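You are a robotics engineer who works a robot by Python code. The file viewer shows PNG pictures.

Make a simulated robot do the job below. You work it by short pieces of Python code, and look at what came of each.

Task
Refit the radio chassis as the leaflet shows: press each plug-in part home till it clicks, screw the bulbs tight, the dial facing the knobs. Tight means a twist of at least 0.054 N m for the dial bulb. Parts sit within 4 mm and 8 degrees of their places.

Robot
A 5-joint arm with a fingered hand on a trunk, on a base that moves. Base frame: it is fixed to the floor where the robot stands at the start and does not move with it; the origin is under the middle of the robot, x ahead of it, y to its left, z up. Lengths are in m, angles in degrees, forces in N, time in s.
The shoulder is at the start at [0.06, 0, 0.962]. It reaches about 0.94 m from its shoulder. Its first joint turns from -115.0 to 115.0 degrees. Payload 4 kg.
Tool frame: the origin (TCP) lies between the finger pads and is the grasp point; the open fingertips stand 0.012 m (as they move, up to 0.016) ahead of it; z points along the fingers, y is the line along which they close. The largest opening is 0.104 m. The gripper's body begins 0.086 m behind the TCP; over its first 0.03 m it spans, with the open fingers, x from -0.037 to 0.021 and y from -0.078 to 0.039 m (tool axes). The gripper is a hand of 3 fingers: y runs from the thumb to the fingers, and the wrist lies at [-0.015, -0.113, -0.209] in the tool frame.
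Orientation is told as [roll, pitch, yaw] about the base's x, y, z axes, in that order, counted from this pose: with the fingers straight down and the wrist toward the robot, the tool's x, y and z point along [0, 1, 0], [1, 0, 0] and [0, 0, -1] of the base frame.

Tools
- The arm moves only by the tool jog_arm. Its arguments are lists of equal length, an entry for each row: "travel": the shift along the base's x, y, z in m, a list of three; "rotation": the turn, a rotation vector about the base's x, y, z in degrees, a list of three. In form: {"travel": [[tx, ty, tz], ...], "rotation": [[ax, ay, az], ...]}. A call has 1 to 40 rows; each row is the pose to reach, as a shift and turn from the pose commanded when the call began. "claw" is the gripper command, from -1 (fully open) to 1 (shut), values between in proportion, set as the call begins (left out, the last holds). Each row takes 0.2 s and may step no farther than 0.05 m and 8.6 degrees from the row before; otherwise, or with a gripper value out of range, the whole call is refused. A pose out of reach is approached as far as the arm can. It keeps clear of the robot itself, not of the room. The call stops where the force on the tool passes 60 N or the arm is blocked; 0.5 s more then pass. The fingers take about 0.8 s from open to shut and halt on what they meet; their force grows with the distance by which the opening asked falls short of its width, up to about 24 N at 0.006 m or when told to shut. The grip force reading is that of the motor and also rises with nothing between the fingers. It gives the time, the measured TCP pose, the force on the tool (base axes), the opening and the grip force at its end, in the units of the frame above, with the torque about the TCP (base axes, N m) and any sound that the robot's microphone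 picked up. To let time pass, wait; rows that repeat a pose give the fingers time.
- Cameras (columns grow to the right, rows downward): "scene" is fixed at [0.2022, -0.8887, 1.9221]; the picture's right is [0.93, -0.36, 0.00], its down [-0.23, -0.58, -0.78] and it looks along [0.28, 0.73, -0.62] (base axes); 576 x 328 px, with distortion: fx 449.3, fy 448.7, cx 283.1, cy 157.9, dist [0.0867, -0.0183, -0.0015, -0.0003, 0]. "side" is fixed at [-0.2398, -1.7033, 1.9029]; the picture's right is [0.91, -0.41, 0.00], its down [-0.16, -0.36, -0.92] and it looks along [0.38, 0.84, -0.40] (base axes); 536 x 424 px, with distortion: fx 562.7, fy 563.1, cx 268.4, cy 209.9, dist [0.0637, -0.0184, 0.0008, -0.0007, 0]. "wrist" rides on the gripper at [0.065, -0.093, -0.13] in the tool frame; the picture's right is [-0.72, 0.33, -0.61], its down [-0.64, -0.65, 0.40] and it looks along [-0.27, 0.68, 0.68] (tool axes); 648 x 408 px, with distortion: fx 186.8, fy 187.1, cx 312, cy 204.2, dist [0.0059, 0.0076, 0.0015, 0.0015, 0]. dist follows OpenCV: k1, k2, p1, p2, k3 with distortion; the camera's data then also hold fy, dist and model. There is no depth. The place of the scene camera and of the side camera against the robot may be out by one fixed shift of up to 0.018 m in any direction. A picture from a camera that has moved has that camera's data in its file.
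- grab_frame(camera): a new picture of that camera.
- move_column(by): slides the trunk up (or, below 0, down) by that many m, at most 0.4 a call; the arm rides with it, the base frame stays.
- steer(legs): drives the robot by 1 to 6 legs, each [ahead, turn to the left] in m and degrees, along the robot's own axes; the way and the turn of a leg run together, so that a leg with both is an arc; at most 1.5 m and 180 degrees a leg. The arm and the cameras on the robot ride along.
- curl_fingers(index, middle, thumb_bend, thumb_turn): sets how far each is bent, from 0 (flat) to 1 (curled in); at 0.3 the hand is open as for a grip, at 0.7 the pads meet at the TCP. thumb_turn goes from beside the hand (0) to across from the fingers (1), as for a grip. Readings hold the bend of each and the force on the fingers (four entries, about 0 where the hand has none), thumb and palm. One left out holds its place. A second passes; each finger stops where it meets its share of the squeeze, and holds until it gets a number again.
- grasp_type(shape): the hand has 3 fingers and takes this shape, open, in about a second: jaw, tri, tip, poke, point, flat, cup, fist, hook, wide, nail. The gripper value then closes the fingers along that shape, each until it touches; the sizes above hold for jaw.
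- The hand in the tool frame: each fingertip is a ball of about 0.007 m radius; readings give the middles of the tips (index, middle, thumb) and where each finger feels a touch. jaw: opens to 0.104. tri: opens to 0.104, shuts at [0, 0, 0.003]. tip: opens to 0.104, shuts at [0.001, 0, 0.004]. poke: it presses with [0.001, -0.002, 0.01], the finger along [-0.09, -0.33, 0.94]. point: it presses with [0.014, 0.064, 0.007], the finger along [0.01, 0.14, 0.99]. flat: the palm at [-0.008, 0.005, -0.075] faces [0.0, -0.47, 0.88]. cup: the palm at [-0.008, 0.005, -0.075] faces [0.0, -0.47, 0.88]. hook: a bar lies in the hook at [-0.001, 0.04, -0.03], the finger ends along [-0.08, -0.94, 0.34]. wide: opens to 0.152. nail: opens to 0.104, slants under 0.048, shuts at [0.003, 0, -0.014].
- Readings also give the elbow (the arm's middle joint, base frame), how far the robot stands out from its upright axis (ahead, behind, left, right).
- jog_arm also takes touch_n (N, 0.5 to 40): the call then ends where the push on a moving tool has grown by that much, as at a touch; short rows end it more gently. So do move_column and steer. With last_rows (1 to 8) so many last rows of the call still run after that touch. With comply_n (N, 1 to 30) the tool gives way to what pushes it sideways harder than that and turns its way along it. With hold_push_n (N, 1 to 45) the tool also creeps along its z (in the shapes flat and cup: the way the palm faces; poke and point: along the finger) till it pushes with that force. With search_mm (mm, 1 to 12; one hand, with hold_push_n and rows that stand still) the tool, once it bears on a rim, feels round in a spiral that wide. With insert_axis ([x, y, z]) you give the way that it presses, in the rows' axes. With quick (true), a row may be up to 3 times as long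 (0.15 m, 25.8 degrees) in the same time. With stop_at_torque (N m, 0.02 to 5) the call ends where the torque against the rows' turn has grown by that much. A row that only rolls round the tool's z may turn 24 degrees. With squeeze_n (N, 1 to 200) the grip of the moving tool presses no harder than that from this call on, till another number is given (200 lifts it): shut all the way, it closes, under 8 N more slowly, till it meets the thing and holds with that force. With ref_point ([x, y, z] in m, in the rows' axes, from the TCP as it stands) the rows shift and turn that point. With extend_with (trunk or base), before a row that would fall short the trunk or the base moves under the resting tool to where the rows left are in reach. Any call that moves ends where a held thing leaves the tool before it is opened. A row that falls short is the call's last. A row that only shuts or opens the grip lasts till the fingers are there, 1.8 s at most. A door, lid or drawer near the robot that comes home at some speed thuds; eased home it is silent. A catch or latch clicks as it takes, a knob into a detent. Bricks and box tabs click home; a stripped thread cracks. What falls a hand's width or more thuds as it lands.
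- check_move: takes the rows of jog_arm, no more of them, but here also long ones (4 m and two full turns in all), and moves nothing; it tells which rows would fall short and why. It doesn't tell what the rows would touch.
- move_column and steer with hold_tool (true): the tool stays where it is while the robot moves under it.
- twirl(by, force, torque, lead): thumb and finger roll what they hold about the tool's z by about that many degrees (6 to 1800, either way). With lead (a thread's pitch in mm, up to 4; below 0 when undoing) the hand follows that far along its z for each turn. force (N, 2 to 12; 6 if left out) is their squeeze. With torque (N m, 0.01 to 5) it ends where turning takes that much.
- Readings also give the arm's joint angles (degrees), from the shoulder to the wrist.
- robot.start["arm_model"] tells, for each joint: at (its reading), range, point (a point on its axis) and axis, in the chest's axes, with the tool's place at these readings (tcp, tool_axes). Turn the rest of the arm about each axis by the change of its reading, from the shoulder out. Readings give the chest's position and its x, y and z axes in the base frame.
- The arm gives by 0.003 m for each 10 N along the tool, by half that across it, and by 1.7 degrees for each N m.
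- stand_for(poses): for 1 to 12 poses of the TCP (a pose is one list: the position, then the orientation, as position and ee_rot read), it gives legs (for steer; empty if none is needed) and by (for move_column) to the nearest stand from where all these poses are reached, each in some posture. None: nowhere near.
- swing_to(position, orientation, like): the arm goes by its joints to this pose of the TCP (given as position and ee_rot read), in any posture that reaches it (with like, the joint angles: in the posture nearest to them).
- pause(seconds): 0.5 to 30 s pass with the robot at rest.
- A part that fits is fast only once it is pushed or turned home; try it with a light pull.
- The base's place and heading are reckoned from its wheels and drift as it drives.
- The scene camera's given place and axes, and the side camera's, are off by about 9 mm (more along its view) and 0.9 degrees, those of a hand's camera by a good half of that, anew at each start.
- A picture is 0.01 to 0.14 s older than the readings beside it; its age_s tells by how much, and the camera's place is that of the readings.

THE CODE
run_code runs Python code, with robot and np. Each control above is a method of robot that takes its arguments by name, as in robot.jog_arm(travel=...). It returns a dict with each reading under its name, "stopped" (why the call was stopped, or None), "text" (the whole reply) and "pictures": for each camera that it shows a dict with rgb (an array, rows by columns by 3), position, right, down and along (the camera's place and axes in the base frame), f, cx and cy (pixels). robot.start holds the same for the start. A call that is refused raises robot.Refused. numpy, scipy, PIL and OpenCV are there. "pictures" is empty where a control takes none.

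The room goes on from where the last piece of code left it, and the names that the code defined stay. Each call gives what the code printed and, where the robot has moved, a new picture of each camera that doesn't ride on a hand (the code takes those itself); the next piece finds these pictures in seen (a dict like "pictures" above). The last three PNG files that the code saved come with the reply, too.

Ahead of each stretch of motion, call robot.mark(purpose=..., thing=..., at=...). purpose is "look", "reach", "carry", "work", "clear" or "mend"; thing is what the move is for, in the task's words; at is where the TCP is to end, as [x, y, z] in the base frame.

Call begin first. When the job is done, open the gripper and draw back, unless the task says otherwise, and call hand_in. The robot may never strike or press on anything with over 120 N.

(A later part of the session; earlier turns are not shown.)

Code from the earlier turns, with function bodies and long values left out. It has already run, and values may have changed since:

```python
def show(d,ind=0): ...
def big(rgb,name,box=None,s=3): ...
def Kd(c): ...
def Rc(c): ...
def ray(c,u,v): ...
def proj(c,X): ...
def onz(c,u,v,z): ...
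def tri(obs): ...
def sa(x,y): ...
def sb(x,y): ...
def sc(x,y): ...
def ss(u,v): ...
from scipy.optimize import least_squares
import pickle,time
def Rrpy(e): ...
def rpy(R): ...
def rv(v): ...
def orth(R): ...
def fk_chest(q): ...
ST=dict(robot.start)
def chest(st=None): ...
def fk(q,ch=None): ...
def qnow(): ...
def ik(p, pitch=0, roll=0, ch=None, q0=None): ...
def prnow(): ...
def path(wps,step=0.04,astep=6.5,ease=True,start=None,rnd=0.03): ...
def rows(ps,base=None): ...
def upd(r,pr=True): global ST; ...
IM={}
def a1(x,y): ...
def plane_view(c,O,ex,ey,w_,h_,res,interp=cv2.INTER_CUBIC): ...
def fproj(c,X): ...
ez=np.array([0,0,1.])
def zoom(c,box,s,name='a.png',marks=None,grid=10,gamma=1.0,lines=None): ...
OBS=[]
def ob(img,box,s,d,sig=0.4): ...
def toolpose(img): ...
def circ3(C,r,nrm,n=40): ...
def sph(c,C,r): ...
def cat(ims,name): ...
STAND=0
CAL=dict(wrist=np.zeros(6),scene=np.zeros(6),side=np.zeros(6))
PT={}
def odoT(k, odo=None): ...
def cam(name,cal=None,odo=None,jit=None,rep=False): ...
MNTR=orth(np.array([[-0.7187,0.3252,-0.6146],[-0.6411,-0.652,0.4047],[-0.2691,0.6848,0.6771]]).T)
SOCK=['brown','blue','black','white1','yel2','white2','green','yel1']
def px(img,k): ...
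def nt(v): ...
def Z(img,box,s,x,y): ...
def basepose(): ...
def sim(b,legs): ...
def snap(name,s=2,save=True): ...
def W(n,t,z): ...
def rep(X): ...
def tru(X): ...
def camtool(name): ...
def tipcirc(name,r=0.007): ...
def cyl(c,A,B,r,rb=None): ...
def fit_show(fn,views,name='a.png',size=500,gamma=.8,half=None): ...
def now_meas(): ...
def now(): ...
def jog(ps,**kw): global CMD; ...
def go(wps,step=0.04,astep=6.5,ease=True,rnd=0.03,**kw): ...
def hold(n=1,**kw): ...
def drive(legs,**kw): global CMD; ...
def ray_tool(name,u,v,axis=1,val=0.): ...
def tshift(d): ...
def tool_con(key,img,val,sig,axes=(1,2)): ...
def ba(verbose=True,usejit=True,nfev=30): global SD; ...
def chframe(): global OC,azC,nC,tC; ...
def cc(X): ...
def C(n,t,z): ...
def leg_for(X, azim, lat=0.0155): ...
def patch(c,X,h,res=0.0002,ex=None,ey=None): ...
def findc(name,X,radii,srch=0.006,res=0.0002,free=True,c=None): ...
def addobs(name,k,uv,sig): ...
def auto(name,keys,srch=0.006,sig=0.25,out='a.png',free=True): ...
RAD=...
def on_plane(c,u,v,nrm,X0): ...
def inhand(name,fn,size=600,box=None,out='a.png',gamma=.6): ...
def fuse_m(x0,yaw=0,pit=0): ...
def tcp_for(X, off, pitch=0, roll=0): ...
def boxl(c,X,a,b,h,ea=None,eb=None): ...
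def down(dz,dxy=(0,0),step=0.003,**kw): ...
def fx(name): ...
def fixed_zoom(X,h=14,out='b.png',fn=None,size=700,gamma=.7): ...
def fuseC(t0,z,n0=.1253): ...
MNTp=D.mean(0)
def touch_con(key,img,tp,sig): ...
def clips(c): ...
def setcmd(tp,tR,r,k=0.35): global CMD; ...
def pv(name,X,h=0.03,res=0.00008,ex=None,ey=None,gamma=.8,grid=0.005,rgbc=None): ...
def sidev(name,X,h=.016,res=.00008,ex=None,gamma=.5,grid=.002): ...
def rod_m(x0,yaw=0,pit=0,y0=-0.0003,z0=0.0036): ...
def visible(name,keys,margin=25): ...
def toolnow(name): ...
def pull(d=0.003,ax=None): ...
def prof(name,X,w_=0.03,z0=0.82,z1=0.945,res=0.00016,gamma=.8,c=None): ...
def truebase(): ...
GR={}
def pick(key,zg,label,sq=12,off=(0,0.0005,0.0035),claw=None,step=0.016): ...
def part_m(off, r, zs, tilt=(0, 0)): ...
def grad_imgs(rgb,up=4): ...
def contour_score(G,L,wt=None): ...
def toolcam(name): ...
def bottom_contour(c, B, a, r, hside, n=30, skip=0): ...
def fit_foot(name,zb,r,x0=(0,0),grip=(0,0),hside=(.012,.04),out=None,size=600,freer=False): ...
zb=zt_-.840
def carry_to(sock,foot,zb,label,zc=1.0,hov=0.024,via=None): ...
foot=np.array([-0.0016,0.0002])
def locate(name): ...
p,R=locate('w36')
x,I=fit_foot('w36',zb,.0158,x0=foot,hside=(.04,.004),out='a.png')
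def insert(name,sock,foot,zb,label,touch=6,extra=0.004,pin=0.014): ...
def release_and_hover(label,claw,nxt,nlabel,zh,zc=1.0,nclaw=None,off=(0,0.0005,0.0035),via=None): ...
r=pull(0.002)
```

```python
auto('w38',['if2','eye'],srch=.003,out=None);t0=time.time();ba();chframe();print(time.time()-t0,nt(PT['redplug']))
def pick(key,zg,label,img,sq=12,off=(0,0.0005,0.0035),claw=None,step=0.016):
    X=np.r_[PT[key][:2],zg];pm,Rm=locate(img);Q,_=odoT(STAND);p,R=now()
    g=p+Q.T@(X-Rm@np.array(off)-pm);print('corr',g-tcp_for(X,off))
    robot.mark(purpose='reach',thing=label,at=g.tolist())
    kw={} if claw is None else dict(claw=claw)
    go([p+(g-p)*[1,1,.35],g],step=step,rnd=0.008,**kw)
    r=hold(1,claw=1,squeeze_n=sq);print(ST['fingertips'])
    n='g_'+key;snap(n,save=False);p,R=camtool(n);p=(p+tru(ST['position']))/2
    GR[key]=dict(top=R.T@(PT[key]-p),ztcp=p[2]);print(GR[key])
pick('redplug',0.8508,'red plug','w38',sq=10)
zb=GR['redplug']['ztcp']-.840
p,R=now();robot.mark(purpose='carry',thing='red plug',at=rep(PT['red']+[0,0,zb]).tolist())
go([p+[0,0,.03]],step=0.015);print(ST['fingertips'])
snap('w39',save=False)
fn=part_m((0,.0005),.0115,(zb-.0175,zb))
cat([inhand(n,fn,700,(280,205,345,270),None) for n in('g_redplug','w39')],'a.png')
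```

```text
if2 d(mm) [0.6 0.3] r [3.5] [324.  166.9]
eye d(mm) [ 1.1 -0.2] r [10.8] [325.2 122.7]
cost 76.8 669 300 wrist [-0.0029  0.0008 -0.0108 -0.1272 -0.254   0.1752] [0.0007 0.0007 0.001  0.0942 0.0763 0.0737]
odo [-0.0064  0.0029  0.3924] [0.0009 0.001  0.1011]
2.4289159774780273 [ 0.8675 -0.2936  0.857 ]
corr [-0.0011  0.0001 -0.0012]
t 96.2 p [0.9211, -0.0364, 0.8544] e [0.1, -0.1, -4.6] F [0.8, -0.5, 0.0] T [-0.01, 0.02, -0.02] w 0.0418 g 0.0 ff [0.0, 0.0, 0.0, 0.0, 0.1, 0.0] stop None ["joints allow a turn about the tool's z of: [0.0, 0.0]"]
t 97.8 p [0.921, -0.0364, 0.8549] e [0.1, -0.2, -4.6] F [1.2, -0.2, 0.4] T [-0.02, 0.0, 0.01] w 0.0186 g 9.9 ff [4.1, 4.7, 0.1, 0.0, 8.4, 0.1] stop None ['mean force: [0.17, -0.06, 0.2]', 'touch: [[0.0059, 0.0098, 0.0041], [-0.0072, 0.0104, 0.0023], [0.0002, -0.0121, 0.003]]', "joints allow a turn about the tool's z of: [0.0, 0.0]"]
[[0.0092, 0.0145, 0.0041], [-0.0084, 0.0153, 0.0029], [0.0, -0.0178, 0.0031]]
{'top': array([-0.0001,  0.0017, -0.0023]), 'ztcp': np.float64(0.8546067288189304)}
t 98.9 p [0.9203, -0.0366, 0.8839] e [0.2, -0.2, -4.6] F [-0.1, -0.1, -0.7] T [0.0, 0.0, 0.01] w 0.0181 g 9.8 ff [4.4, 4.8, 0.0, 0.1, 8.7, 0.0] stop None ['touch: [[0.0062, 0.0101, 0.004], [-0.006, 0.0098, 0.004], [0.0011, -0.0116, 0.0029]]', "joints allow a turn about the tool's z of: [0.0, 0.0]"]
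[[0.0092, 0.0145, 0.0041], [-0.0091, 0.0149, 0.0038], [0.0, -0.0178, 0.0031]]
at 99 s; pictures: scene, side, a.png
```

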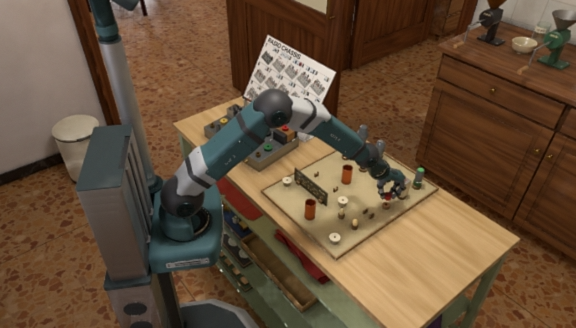

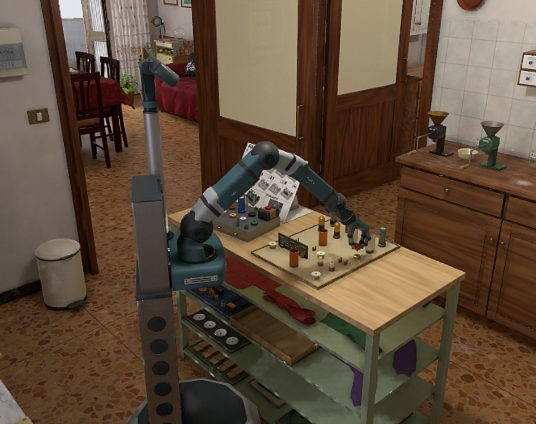

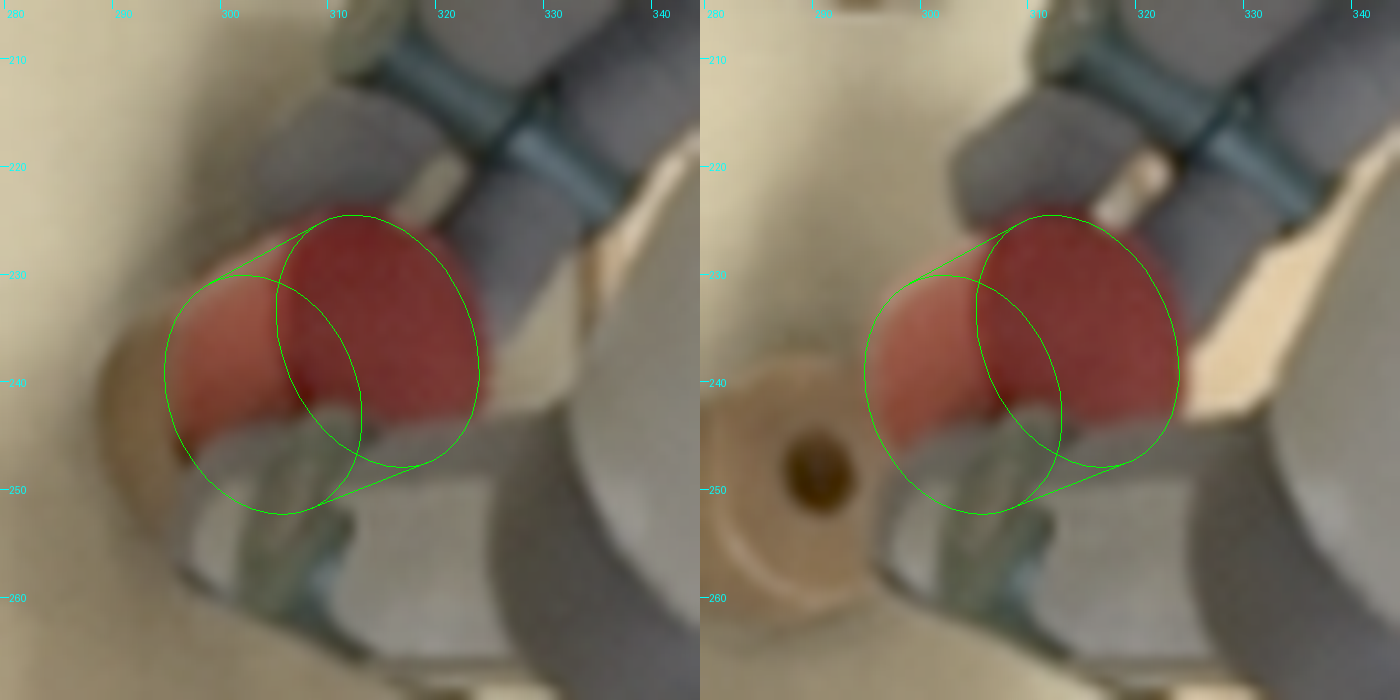

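```python
foot=np.array([0.0,0.0004])
carry_to('red',foot,zb,'red plug',zc=0.978,hov=0.022)
snap('w40',save=False)
auto('w40',['black','white2','green','yel2'],srch=.003,out='b.png');ba(False);chframe()
p,R=locate('w40');print(R.T@(PT['red']-p))
c=cam('w40');i1=inhand('w40',fn,700,(275,205,345,275),None);i2=zoom(c,(100,130,400,408),2.5,None,marks=fproj(c,np.array([PT[k] for k in SOCK+['red']])));cat([i1,i2],'a.png')
```

```text
t 102.5 p [0.7285, 0.3944, 0.9572] e [0.0, 0.1, 39.9] F [-0.6, -0.6, 0.3] T [0.0, 0.01, -0.01] w 0.018 g 10.1 ff [4.5, 4.8, 0.0, 0.1, 8.5, 0.0] stop None ['touch: [[0.0054, 0.0101, 0.0039], [-0.0068, 0.0103, 0.0041], [0.0006, -0.012, 0.0028]]', "joints allow a turn about the tool's z of: [0.0, 0.0]"]
black d(mm) [-0.6 -0.4] r [ 4.  17.8] [216.  226.5]
white2 d(mm) [ 0.1 -0.1] r [ 4.1 13.8] [149.7 276.7]
green d(mm) [-0.1  0.4] r [ 4.5 16.8] [205.3 329.4]
yel2 d(mm) [ 0.4 -0.3] r [ 4.2 15.3] [ 95.5 217.7]
[-0.0006  0.      0.0353]
at 103 s; pictures: scene, side, b.png, a.png
```

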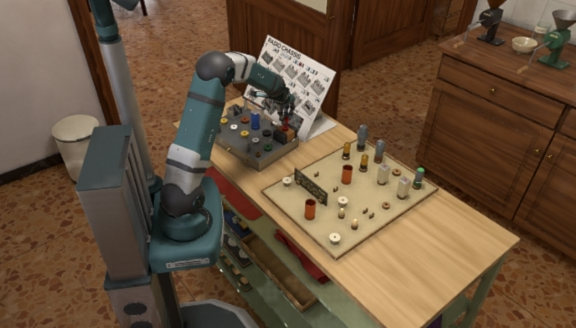

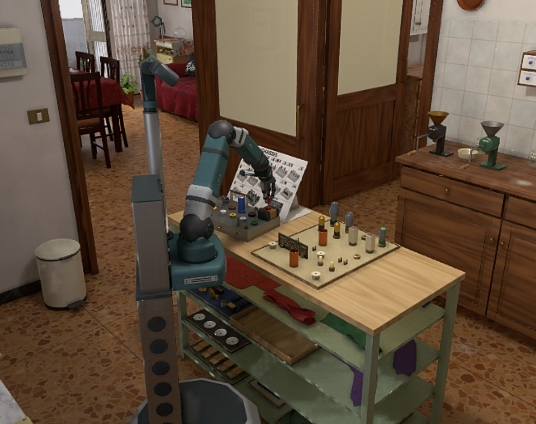

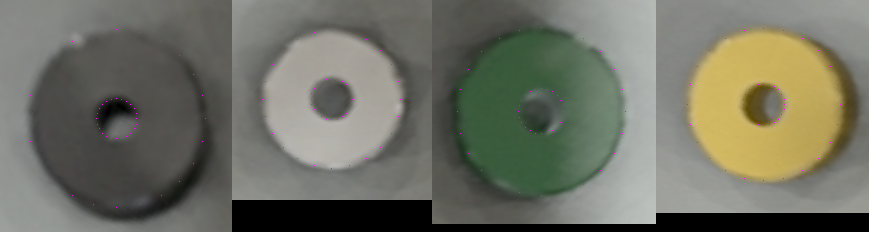

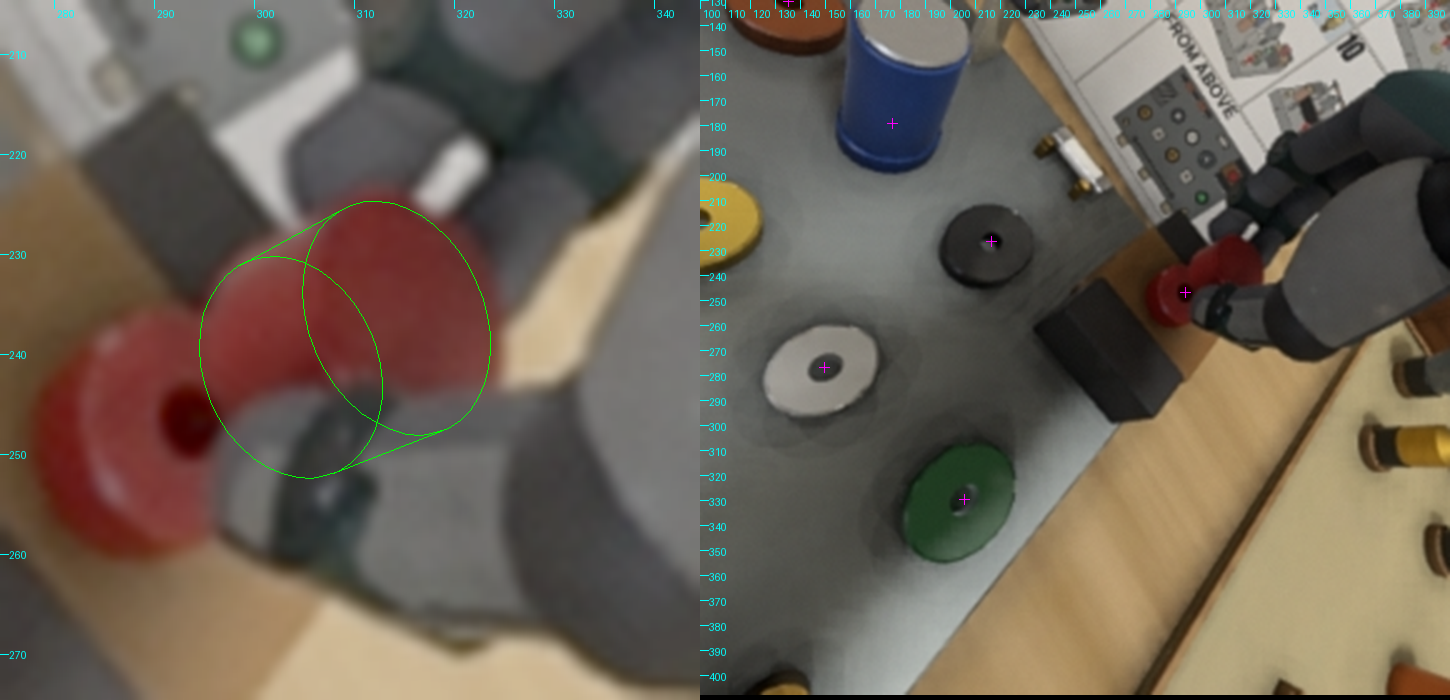

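```python
r=insert('w40','red',np.array([-0.0003,0.0006]),zb,'red plug',touch=5)
snap('w41',save=False);zoom(cam('w41'),(270,200,350,280),8,'a.png',gamma=.65);
```

```text
err [-0.0002 -0.0006  0.    ] gap 0.02073932840026984
t 104.8 p [0.7288, 0.3943, 0.9417] e [0.0, 0.1, 39.9] F [-0.1, -1.3, 0.0] T [0.02, 0.05, 0.01] w 0.0181 g 9.9 ff [4.6, 5.0, 0.1, 0.0, 9.2, 0.0] stop stopped in row 9: the force on the tool changed by as much as was asked; the commanded pose now lies on the row's line, as far along as the tool got ['touch: [[0.0063, 0.0099, 0.0044], [-0.0069, 0.0102, 0.0038], [0.0011, -0.0122, 0.0029]]', "joints allow a turn about the tool's z of: [0.0, 0.0]", "stopped in row 9: the force on the tool changed by as much as was asked; the commanded pose now lies on the row's line, as far along as the tool got"]
foot above socket 0.0050547229248928405 [[0.0092, 0.0145, 0.0041], [-0.0095, 0.0144, 0.0039], [0.0012, -0.0176, 0.0028]]
at 105 s; pictures: scene, side, a.png
```

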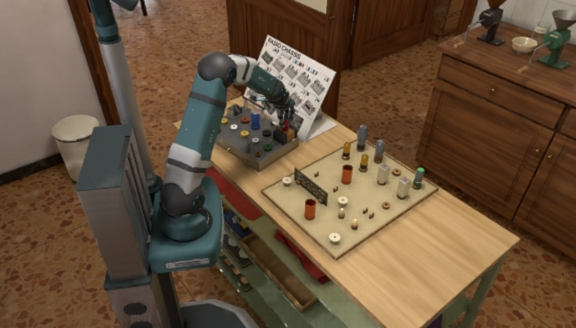

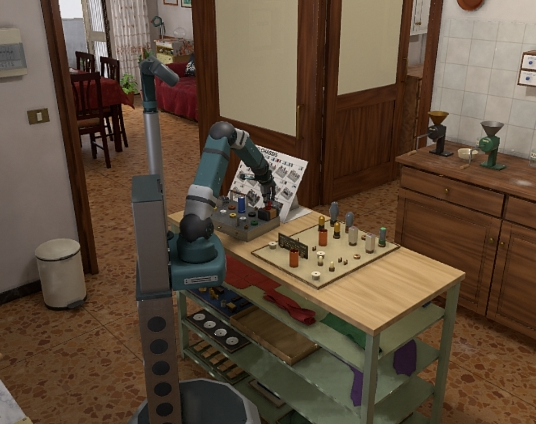

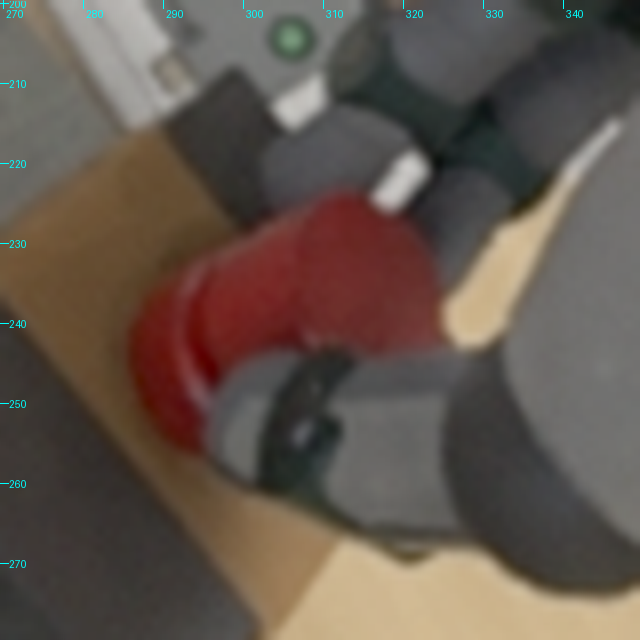

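```python
r=down(0.008,step=0.002,touch_n=11,claw=1,squeeze_n=15);print(r['position'][2]-zb-PT['red'][2],ST['fingertips'])
snap('w42',save=False);zoom(cam('w42'),(270,200,350,280),8,'a.png',gamma=.65);
```

```text
t 105.9 p [0.7292, 0.3942, 0.9396] e [-0.2, -0.4, 39.8] F [-2.7, 0.0, 10.6] T [-0.01, 0.02, -0.01] w 0.0178 g 14.9 ff [6.5, 7.2, 0.0, 0.0, 15.2, 0.0] stop None ['touch: [[0.0059, 0.0105, 0.0035], [-0.0074, 0.0092, 0.0039], [0.0002, -0.0127, 0.0035]]', "joints allow a turn about the tool's z of: [0.0, 0.0]"]
0.0029547229248928497 [[0.0092, 0.0145, 0.0041], [-0.01, 0.0137, 0.0029], [0.0003, -0.0163, 0.0028]]
at 106 s; pictures: scene, side, a.png
```

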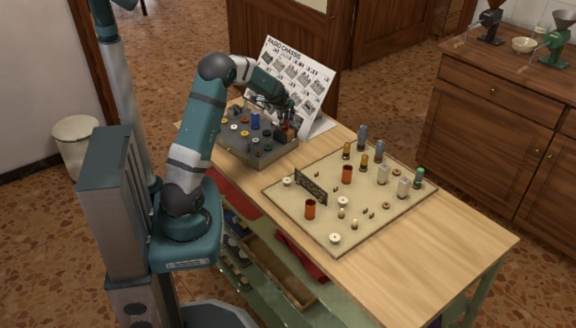

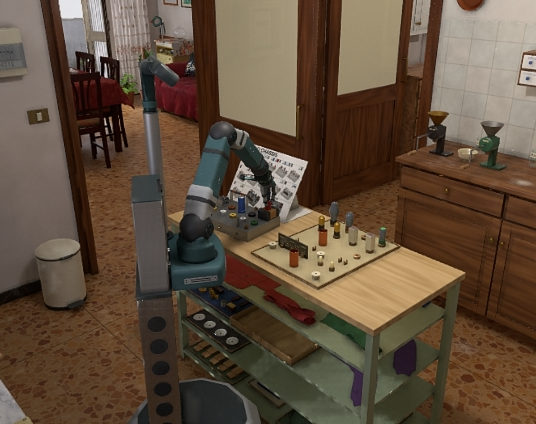

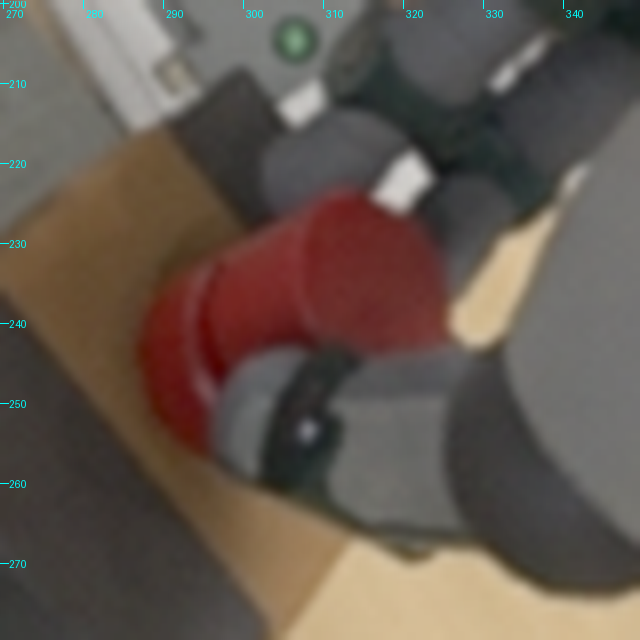

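```python
r=hold(3,claw=1,squeeze_n=20,hold_push_n=14,search_mm=3);print(r['position'][2]-zb-PT['red'][2],ST['fingertips'])
snap('w43',save=False);zoom(cam('w43'),(270,200,350,280),8,'a.png',gamma=.65);
```

```text
t 108.7 p [0.7284, 0.3952, 0.9344] e [-0.2, -0.4, 39.7] F [-0.4, -1.7, 2.2] T [-0.03, 0.01, 0.02] w 0.0158 g 20.0 ff [8.2, 10.4, 0.0, 0.0, 20.2, 0.0] stop stopped in row 3: it sank and bears again, or is held from two sides; the commanded pose is now the measured one ['mean force: [-0.22, -0.33, 7.58]', 'touch: [[0.007, 0.0091, 0.0033], [-0.0074, 0.0107, 0.0047], [0.0001, -0.0126, 0.0033]]', "joints allow a turn about the tool's z of: [0.0, 0.0]", 'the tool went since the first touch: [0.0002, 0.0, -0.0033]', 'heard: snap', 'stopped in row 3: it sank and bears again, or is held from two sides; the commanded pose is now the measured one']
-0.0022452770751071327 [[0.0086, 0.0133, 0.0038], [-0.0086, 0.0128, 0.0048], [0.0003, -0.0163, 0.0028]]
at 109 s; pictures: scene, side, a.png
```

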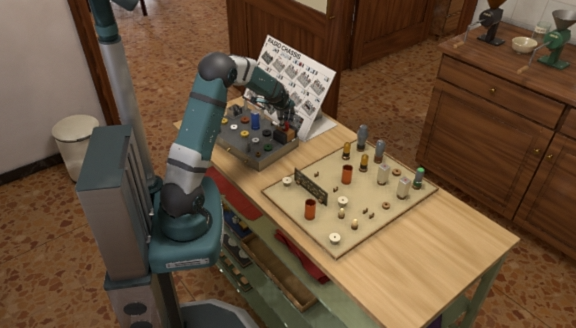

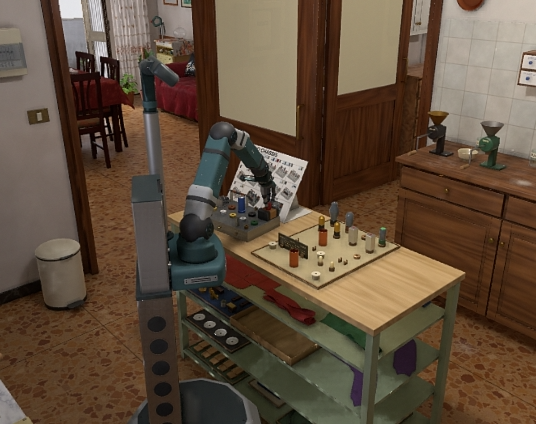

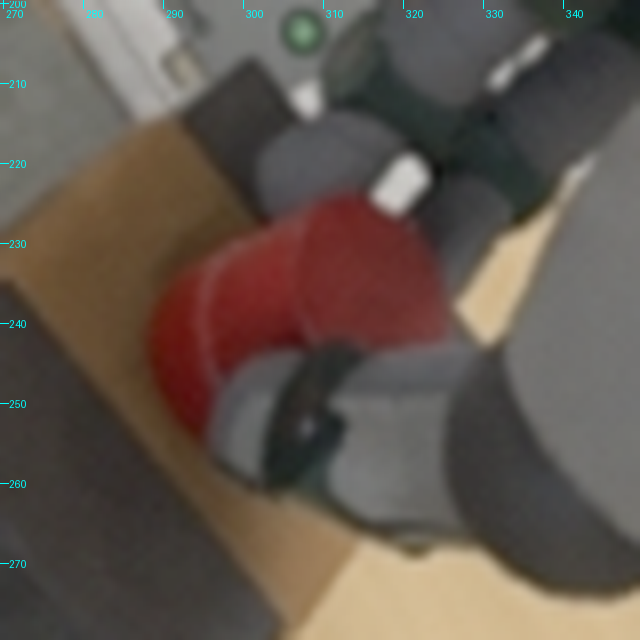

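```python
r=pull(0.0025)
assert r['mean force'][2]<-1.5
release_and_hover('red plug',0.05,'tubeB','brown-based valve',0.95,zc=0.985,via=[W(.88,-.06,0)])
snap('w44',save=False)
RAD['tubeB']=(.0078,);RAD['tubeK']=(.0065,);RAD['y1']=RAD['y2']=(.0058,.012)
auto('w34',['tubeK','tubeB'],srch=.0015,out=None)
RAD['y1']=RAD['y2']=(.0058,)
auto('w34',['y2'],srch=.0015,out=None)
auto('w44',['tubeK','tubeB','y1','y2','if1'],srch=.002,out='b.png');big(IM['w44']['rgb'],'a.png',None,2)
```

```text
t 109.6 p [0.7283, 0.3951, 0.9347] e [-0.2, -0.4, 39.8] F [0.0, -1.2, -1.9] T [0.02, -0.01, -0.01] w 0.0155 g 20.4 ff [8.4, 10.1, 0.1, 0.0, 18.4, 0.0] stop None ['mean force: [-0.24, -0.86, -1.39]', 'touch: [[0.007, 0.0094, 0.0041], [-0.0072, 0.0103, 0.0042], [0.0003, -0.0116, 0.003]]', "joints allow a turn about the tool's z of: [0.0, 0.0]"]
Traceback (most recent call last):
  File "code74", line 3, in <module>
    assert r['mean force'][2]<-1.5
           ^^^^^^^^^^^^^^^^^^^^^^^
AssertionError
at 110 s; pictures: scene, side
```

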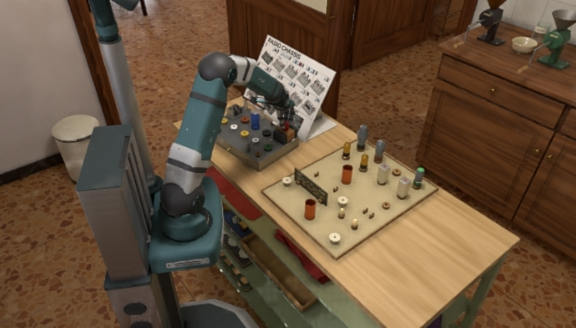

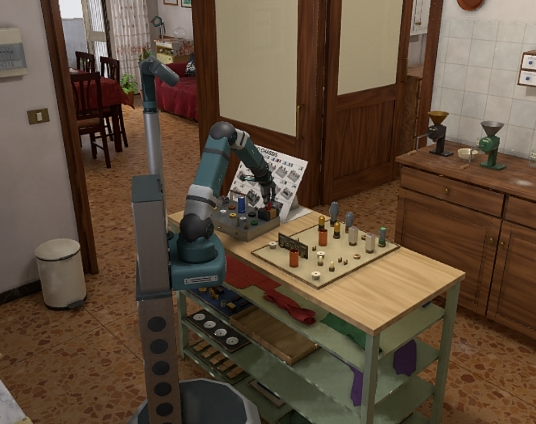

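```python
release_and_hover('red plug',0.05,'tubeB','brown-based valve',0.95,zc=0.985,via=[W(.88,-.06,0)])
snap('w44',save=False)
RAD['tubeB']=(.0078,);RAD['tubeK']=(.0065,)
auto('w34',['tubeK','tubeB'],srch=.0015,out=None)
RAD['y1']=RAD['y2']=(.0058,)
auto('w34',['y2'],srch=.0015,out=None)
auto('w44',['tubeK','tubeB','y1','y2','if1'],srch=.002,out='b.png');big(IM['w44']['rgb'],'a.png',None,2)
```

```text
t 110.9 p [0.7286, 0.395, 0.9365] e [-0.2, -0.4, 39.8] F [-0.1, 0.9, 0.2] T [0.01, 0.0, -0.05] w 0.0486 g 0.1 ff [0.0, 0.1, 0.0, 0.1, 0.1, 0.0] stop None ['mean force: [0.06, -0.18, -0.65]', "joints allow a turn about the tool's z of: [0.0, 0.0]"]
t 113.9 p [1.0242, 0.1825, 0.9539] e [0.1, 0.3, 12.7] F [-0.3, -0.2, -0.2] T [-0.01, -0.03, 0.02] w 0.0489 g 0.0 ff [0.1, 0.0, 0.0, 0.0, 0.0, 0.0] stop None ["joints allow a turn about the tool's z of: [0.0, 0.0]"]
tubeK d(mm) [-1.6  0.6] r [6.4] [73.  85.6]
tubeB d(mm) [-0.4  0.5] r [7.6] [221.6 189.3]
y2 d(mm) [-1.2  0.2] r [6.1] [150.3 294.6]
tubeK d(mm) [-2.6  0.1] r [6.2] [226.3 186.8]
tubeB d(mm) [-2.4 -0. ] r [8.] [295.8 248.3]
y1 d(mm) [-1.9 -0.6] r [5.4] [144.  287.1]
y2 d(mm) [-0.5 -1.2] r [6.6] [254.  333.7]
if1 d(mm) [-0.9 -1.4] r [3.7] [330.3 369.7]
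at 114 s; pictures: scene, side, b.png, a.png
```

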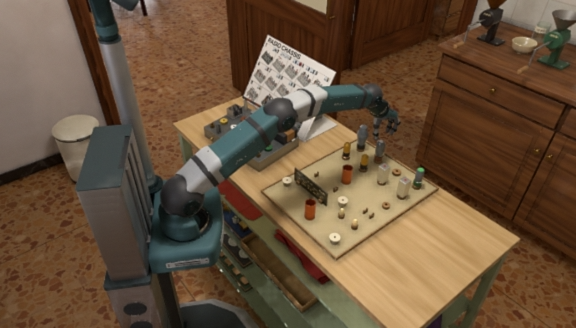

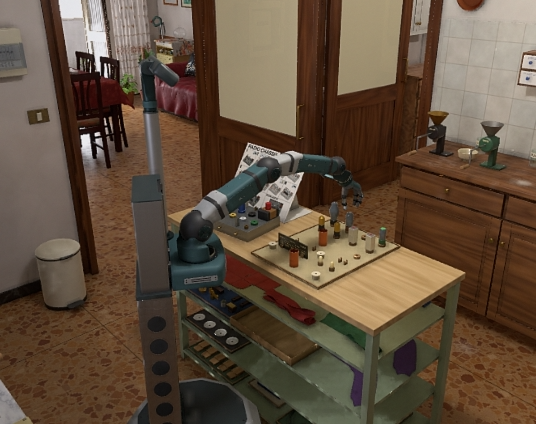

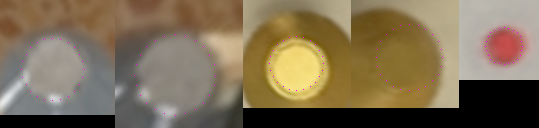

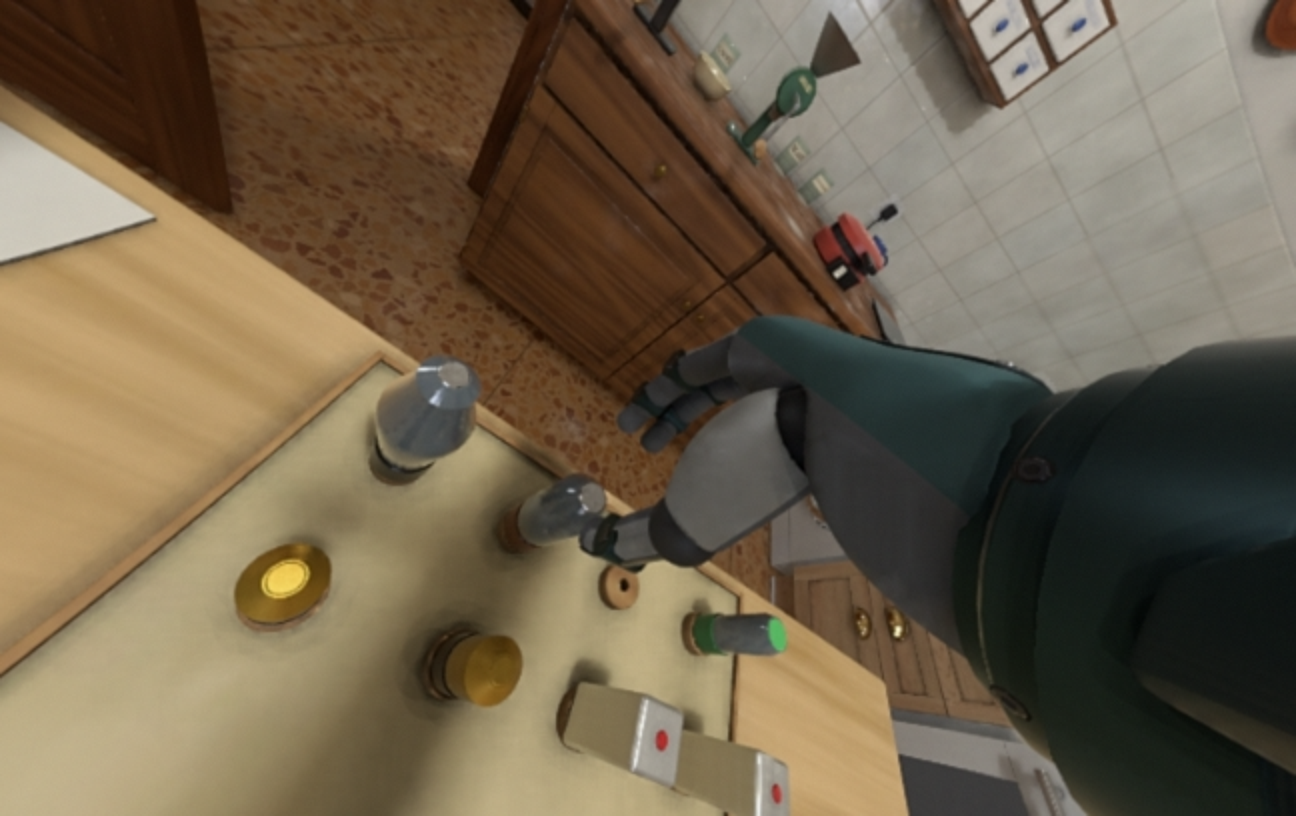

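```python
def rmobs(name,k): OBS[:]=[o for o in OBS if not(o[0]==name and o[1]==k)]
rmobs('w44','y2');auto('w44',['if2','eye'],srch=.003,out=None);ba();chframe()
for k in('tubeB','tubeK'): print(k,nt(PT[k]),SD[3][k])
def pick_lift(key,zg,label,img,sock,r,sq=12,hside=(.012,.004),off=(0,0.0005,0.0035),claw=None,z0=.840):
    global zb,foot
    pick(key,zg,label,img,sq=sq,off=off,claw=claw);zb=GR[key]['ztcp']-z0
    p,R=now();robot.mark(purpose='carry',thing=label,at=rep(PT[sock]+[0,0,zb]).tolist())
    go([p+[0,0,.03]],step=0.015);snap('l_'+key,save=False)
    x1,i1=fit_foot('g_'+key,zb,r,hside=hside);x2,i2=fit_foot('l_'+key,zb,r,hside=hside);print('foot',x1,x2);cat([i1,i2],'a.png');foot=x2[:2]
pick_lift('tubeB',0.898,'brown-based valve','w44','brown',.0155,hside=(.018,.004))
```

```text
if2 d(mm) [-0.6 -1.6] r [3.7] [387.8 396.3]
eye d(mm) [-1.  -0.8] r [9.6] [388.  316.8]
cost 86.9 703 318 wrist [-0.0028  0.0009 -0.0109 -0.088  -0.2451  0.1883] [0.0007 0.0007 0.001  0.0905 0.074  0.0703]
odo [-0.0063  0.0028  0.4096] [0.0009 0.0009 0.0937]
tubeB [ 1.0268 -0.1124  0.9231] [0.0015 0.0016 0.0015]
tubeK [ 1.0258 -0.0213  0.944 ] [0.0015 0.0016 0.0014]
corr [-0.0017 -0.0024  0.0002]
t 115.3 p [1.0208, 0.1804, 0.9019] e [0.0, 0.3, 12.6] F [0.3, -1.0, -0.8] T [-0.01, -0.01, -0.01] w 0.0489 g 0.1 ff [0.0, 0.0, 0.1, 0.0, 0.0, 0.0] stop None ["joints allow a turn about the tool's z of: [0.0, 0.0]"]
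t 116.6 p [1.0208, 0.1806, 0.9021] e [0.0, 0.3, 12.6] F [-0.1, 0.9, 0.2] T [-0.01, -0.03, 0.02] w 0.026 g 7.9 ff [3.0, 2.0, 0.0, 0.0, 4.9, 0.1] stop None ['mean force: [0.07, 0.03, 0.11]', 'touch: [[0.0068, 0.0151, 0.0045], [-0.0057, 0.0135, 0.0034], [0.0007, -0.0163, 0.0033]]', "joints allow a turn about the tool's z of: [0.0, 0.0]"]
[[0.0089, 0.0198, 0.0045], [-0.0089, 0.0191, 0.0042], [-0.0001, -0.0233, 0.0026]]
{'top': array([ 0.0015,  0.0024, -0.0211]), 'ztcp': np.float64(0.9019684114919939)}
t 118.2 p [1.0207, 0.1797, 0.9309] e [-0.1, -0.3, 12.6] F [-1.0, 0.4, -0.6] T [0.0, 0.0, 0.01] w 0.0253 g 11.6 ff [6.5, 5.2, 0.1, 0.0, 11.9, 0.0] stop None ['touch: [[0.0067, 0.0146, 0.0045], [-0.0067, 0.014, 0.0044], [-0.0009, -0.0164, 0.0034]]', "joints allow a turn about the tool's z of: [0.0, 0.0]"]
foot [ 0.0024 -0.      0.0156] [-0.0015  0.0006  0.0158]
at 118 s; pictures: scene, side, a.png
```

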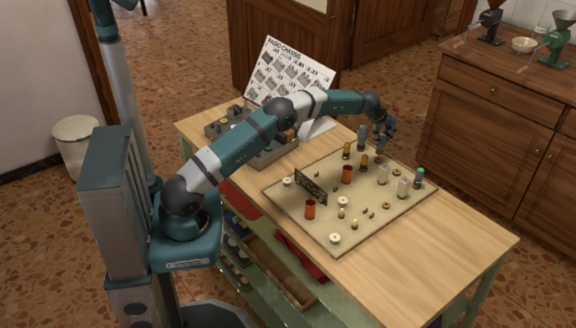

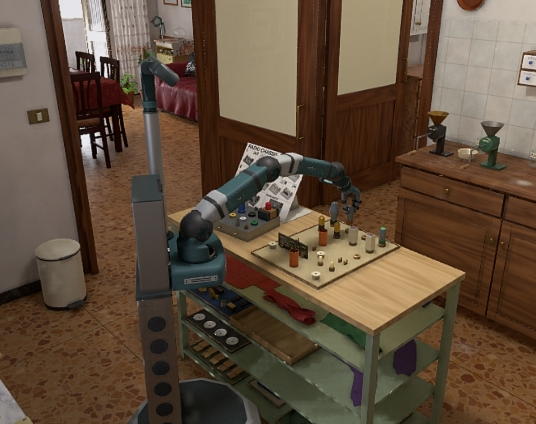

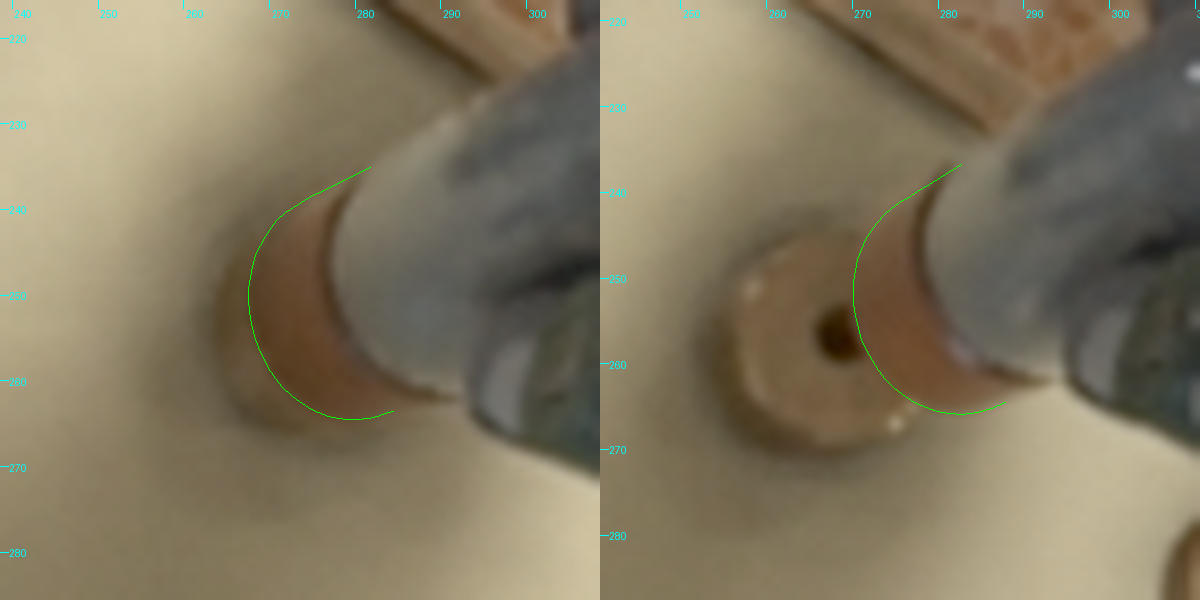

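```python
def pick(key,zg,label,img,sq=12,off=(0,0.0005,0.0035),claw=None,step=0.016):
    X=np.r_[PT[key][:2],zg];pm,Rm=locate(img);Q,_=odoT(STAND);p,R=now()
    g=p+Q.T@(X-Rm@np.array(off)-pm);g0=tcp_for(X,off);print('corr',g-g0);g=g0+0.4*(g-g0)
    robot.mark(purpose='reach',thing=label,at=g.tolist())
    kw={} if claw is None else dict(claw=claw)
    go([p+(g-p)*[1,1,.35],g],step=step,rnd=0.008,**kw)
    r=hold(1,claw=1,squeeze_n=sq);time.sleep(.3);print(ST['fingertips'])
    n='g_'+key;snap(n,save=False);p,R=camtool(n);p=(p+tru(ST['position']))/2
    GR[key]=dict(top=R.T@(PT[key]-p),ztcp=p[2]);print(GR[key])
def carry_to(sock,foot,zb,label,zc=1.0,hov=0.022,via=None,z1=None):
    off=np.r_[foot[:2],zb];h=tcp_for(PT[sock]+[0,0,hov],off);p,R=now()
    robot.mark(purpose='carry',thing=label,at=tcp_for(PT[sock],off).tolist())
    d=((rep(via[0]) if via else h)-p)*[1,1,0];d/=np.linalg.norm(d)
    wp=[np.r_[p[:2]+d[:2]*.006,z1 or zc]]+([np.r_[rep(v)[:2],zc] for v in via] if via else [])+[np.r_[h[:2],zc],h]
    go(wp,rnd=0.03);time.sleep(.5)
def hover_check(name,sock,keys,r,hside=(.012,.004)):
    global foot
    snap(name,save=False);auto(name,keys,srch=.003,out='b.png');ba(False);chframe()
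    x,I=fit_foot(name,zb,r,x0=foot,hside=hside);p,R=locate(name);print('foot',x,'socket',R.T@(PT[sock]-p),'cmd-meas',R.T@(tru(now()[0])-p))
    c=cam(name);cat([I,zoom(c,(60,60,420,408),600/348,None,marks=fproj(c,np.array([PT[k] for k in SOCK])))],'a.png');return x
carry_to('brown',foot,zb,'brown-based valve',zc=1.04,z1=1.015,via=[W(.93,-.07,0)])
x=hover_check('w45','brown',['yel1','white1','yel2','bh1','white2'],.0155,(.018,.004))
```

```text
t 122.7 p [0.6146, 0.5594, 0.966] e [0.1, -0.1, 57.4] F [0.2, -1.2, 0.3] T [-0.01, 0.02, 0.01] w 0.0249 g 12.1 ff [6.0, 4.9, 0.0, 0.0, 10.6, 0.0] stop None ['touch: [[0.0084, 0.0151, 0.0041], [-0.0071, 0.0139, 0.0041], [0.0002, -0.017, 0.0028]]', "joints allow a turn about the tool's z of: [0.0, 0.0]"]
yel1 d(mm) [-0.1  0.1] r [ 3.9 15.4] [203.9 236.1]
white1 d(mm) [-0.  -0.2] r [ 4.1 13.9] [225.1 292.3]
yel2 d(mm) [ 0.1 -0.4] r [ 3.9 15.7] [248.6 355.3]
bh1 d(mm) [ 0.1 -0. ] r [4.6 9.1] [134.3 245.1]
white2 d(mm) [ 5.7 10. ] r [-0.  0.] [279.5 407.6]
foot [0.0008 0.0009 0.0155] socket [-0.0033  0.0011  0.0851] cmd-meas [-0.0014  0.0002  0.0008]
at 123 s; pictures: scene, side, b.png, a.png
```

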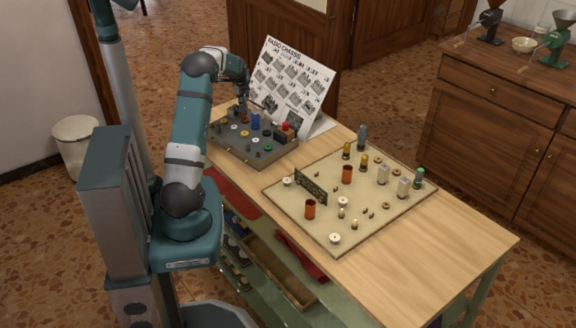

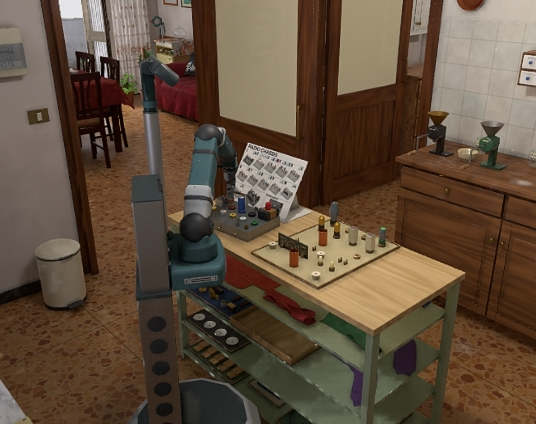

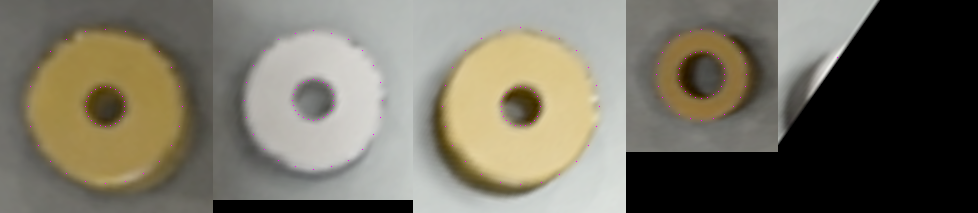

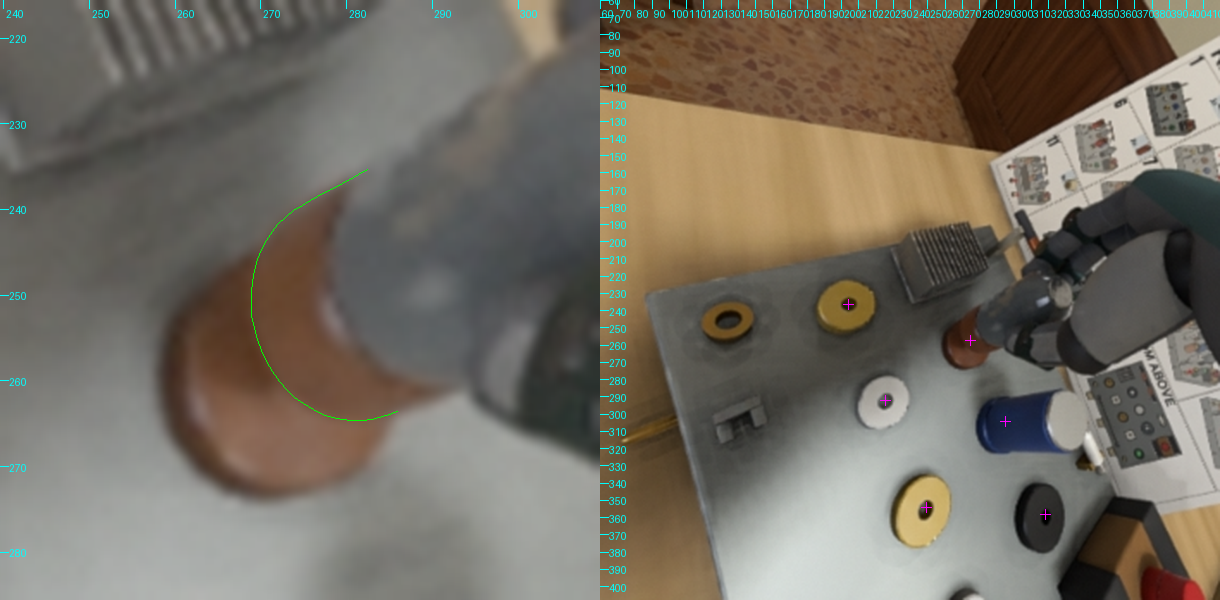

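```python
rmobs('w45','white2');ba(False);chframe()
_auto=auto
def auto(name,keys,**kw):
    c=cam(name);ks=[]
    for k in keys:
        P_=fproj(c,circ3(PT[k],max(RAD[k]),ez))
        if P_[:,0].min()>2 and P_[:,1].min()>2 and P_[:,0].max()<645 and P_[:,1].max()<405: ks.append(k)
    return _auto(name,ks,**kw) if ks else None
def insert(name,sock,foot,zb,label,touch=6,extra=0.004,pin=0.014,S=None,push=13,sq=18):
    p,R=locate(name);Q,_=odoT(STAND);X=PT[sock] if S is None else S;S=R.T@(X-p);gap=S[2]-zb;err=R@np.r_[S[:2]-foot[:2],0]
    err=err-0.6*(tru(now()[0])-p);err[2]=0;err=Q.T@err;print('err',err,'gap',gap)
    p0,R0_=now();robot.mark(purpose='work',thing=label,at=(p0+err-[0,0,gap]).tolist())
    Ra=fk(ik(p0)[0])[1];Rb=fk(ik(p0+err)[0])[1]@Ra.T@R0_
    free=max(0,gap-pin-0.003)
    ps=[(p0+err*.6-[0,0,free*.3],Rb),(p0+err-[0,0,free*.65],Rb),(p0+err-[0,0,free],Rb)]
    n=int(np.ceil((gap+extra-free)/0.0035))
    ps+=[(p0+err-[0,0,free+(gap+extra-free)*i/n],Rb) for i in range(1,n+1)]
    r=jog(ps,touch_n=touch);print('foot above socket',r['position'][2]-zb-X[2],ST['fingertips'])
    if 'snap' not in r['text'] and push:
        r=hold(3,claw=1,squeeze_n=sq,hold_push_n=push,search_mm=3);print('foot above socket',r['position'][2]-zb-X[2],ST['fingertips'])
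    return r
r=insert('w45','brown',np.array([0.0,0.0008]),zb,'brown-based valve')
snap('w46',save=False);zoom(cam('w46'),(240,190,360,300),6,'a.png',gamma=.65);
```

```text
err [ 0.0021 -0.0017  0.    ] gap 0.02198670581026657
t 125.0 p [0.6179, 0.5577, 0.9475] e [-0.1, -0.2, 57.2] F [-1.0, -0.1, 1.4] T [0.01, 0.01, -0.02] w 0.0252 g 12.2 ff [6.1, 5.2, 0.1, 0.1, 11.6, 0.0] stop stopped in row 9: the force on the tool changed by as much as was asked; the commanded pose now lies on the row's line, as far along as the tool got ['touch: [[0.0083, 0.0146, 0.004], [-0.0071, 0.0144, 0.0044], [-0.0003, -0.0168, 0.0041]]', "joints allow a turn about the tool's z of: [0.0, 0.0]", "stopped in row 9: the force on the tool changed by as much as was asked; the commanded pose now lies on the row's line, as far along as the tool got"]
foot above socket 0.0042108858315844655 [[0.0083, 0.0192, 0.0039], [-0.009, 0.0188, 0.0034], [-0.0005, -0.0215, 0.0026]]
t 136.3 p [0.6171, 0.5582, 0.9437] e [-0.1, -1.4, 57.2] F [0.3, -1.2, 1.4] T [-0.06, 0.03, -0.04] w 0.0249 g 17.6 ff [11.0, 9.5, 0.1, 0.0, 18.2, 0.0] stop stopped in row 3: it sank and bears again, or is held from two sides; the commanded pose is now the measured one ['mean force: [-0.03, -0.06, 5.83]', 'touch: [[0.0079, 0.0153, 0.0025], [-0.0062, 0.0154, 0.004], [-0.001, -0.016, 0.0029]]', "joints allow a turn about the tool's z of: [0.0, 0.0]", 'the tool went since the first touch: [-0.0014, -0.0005, -0.0044]', 'heard: snap', 'stopped in row 3: it sank and bears again, or is held from two sides; the commanded pose is now the measured one']
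foot above socket 0.0004108858315844399 [[0.0096, 0.0192, 0.0036], [-0.0078, 0.0171, 0.0044], [-0.0013, -0.0214, 0.0024]]
at 136 s; pictures: scene, side, a.png
```

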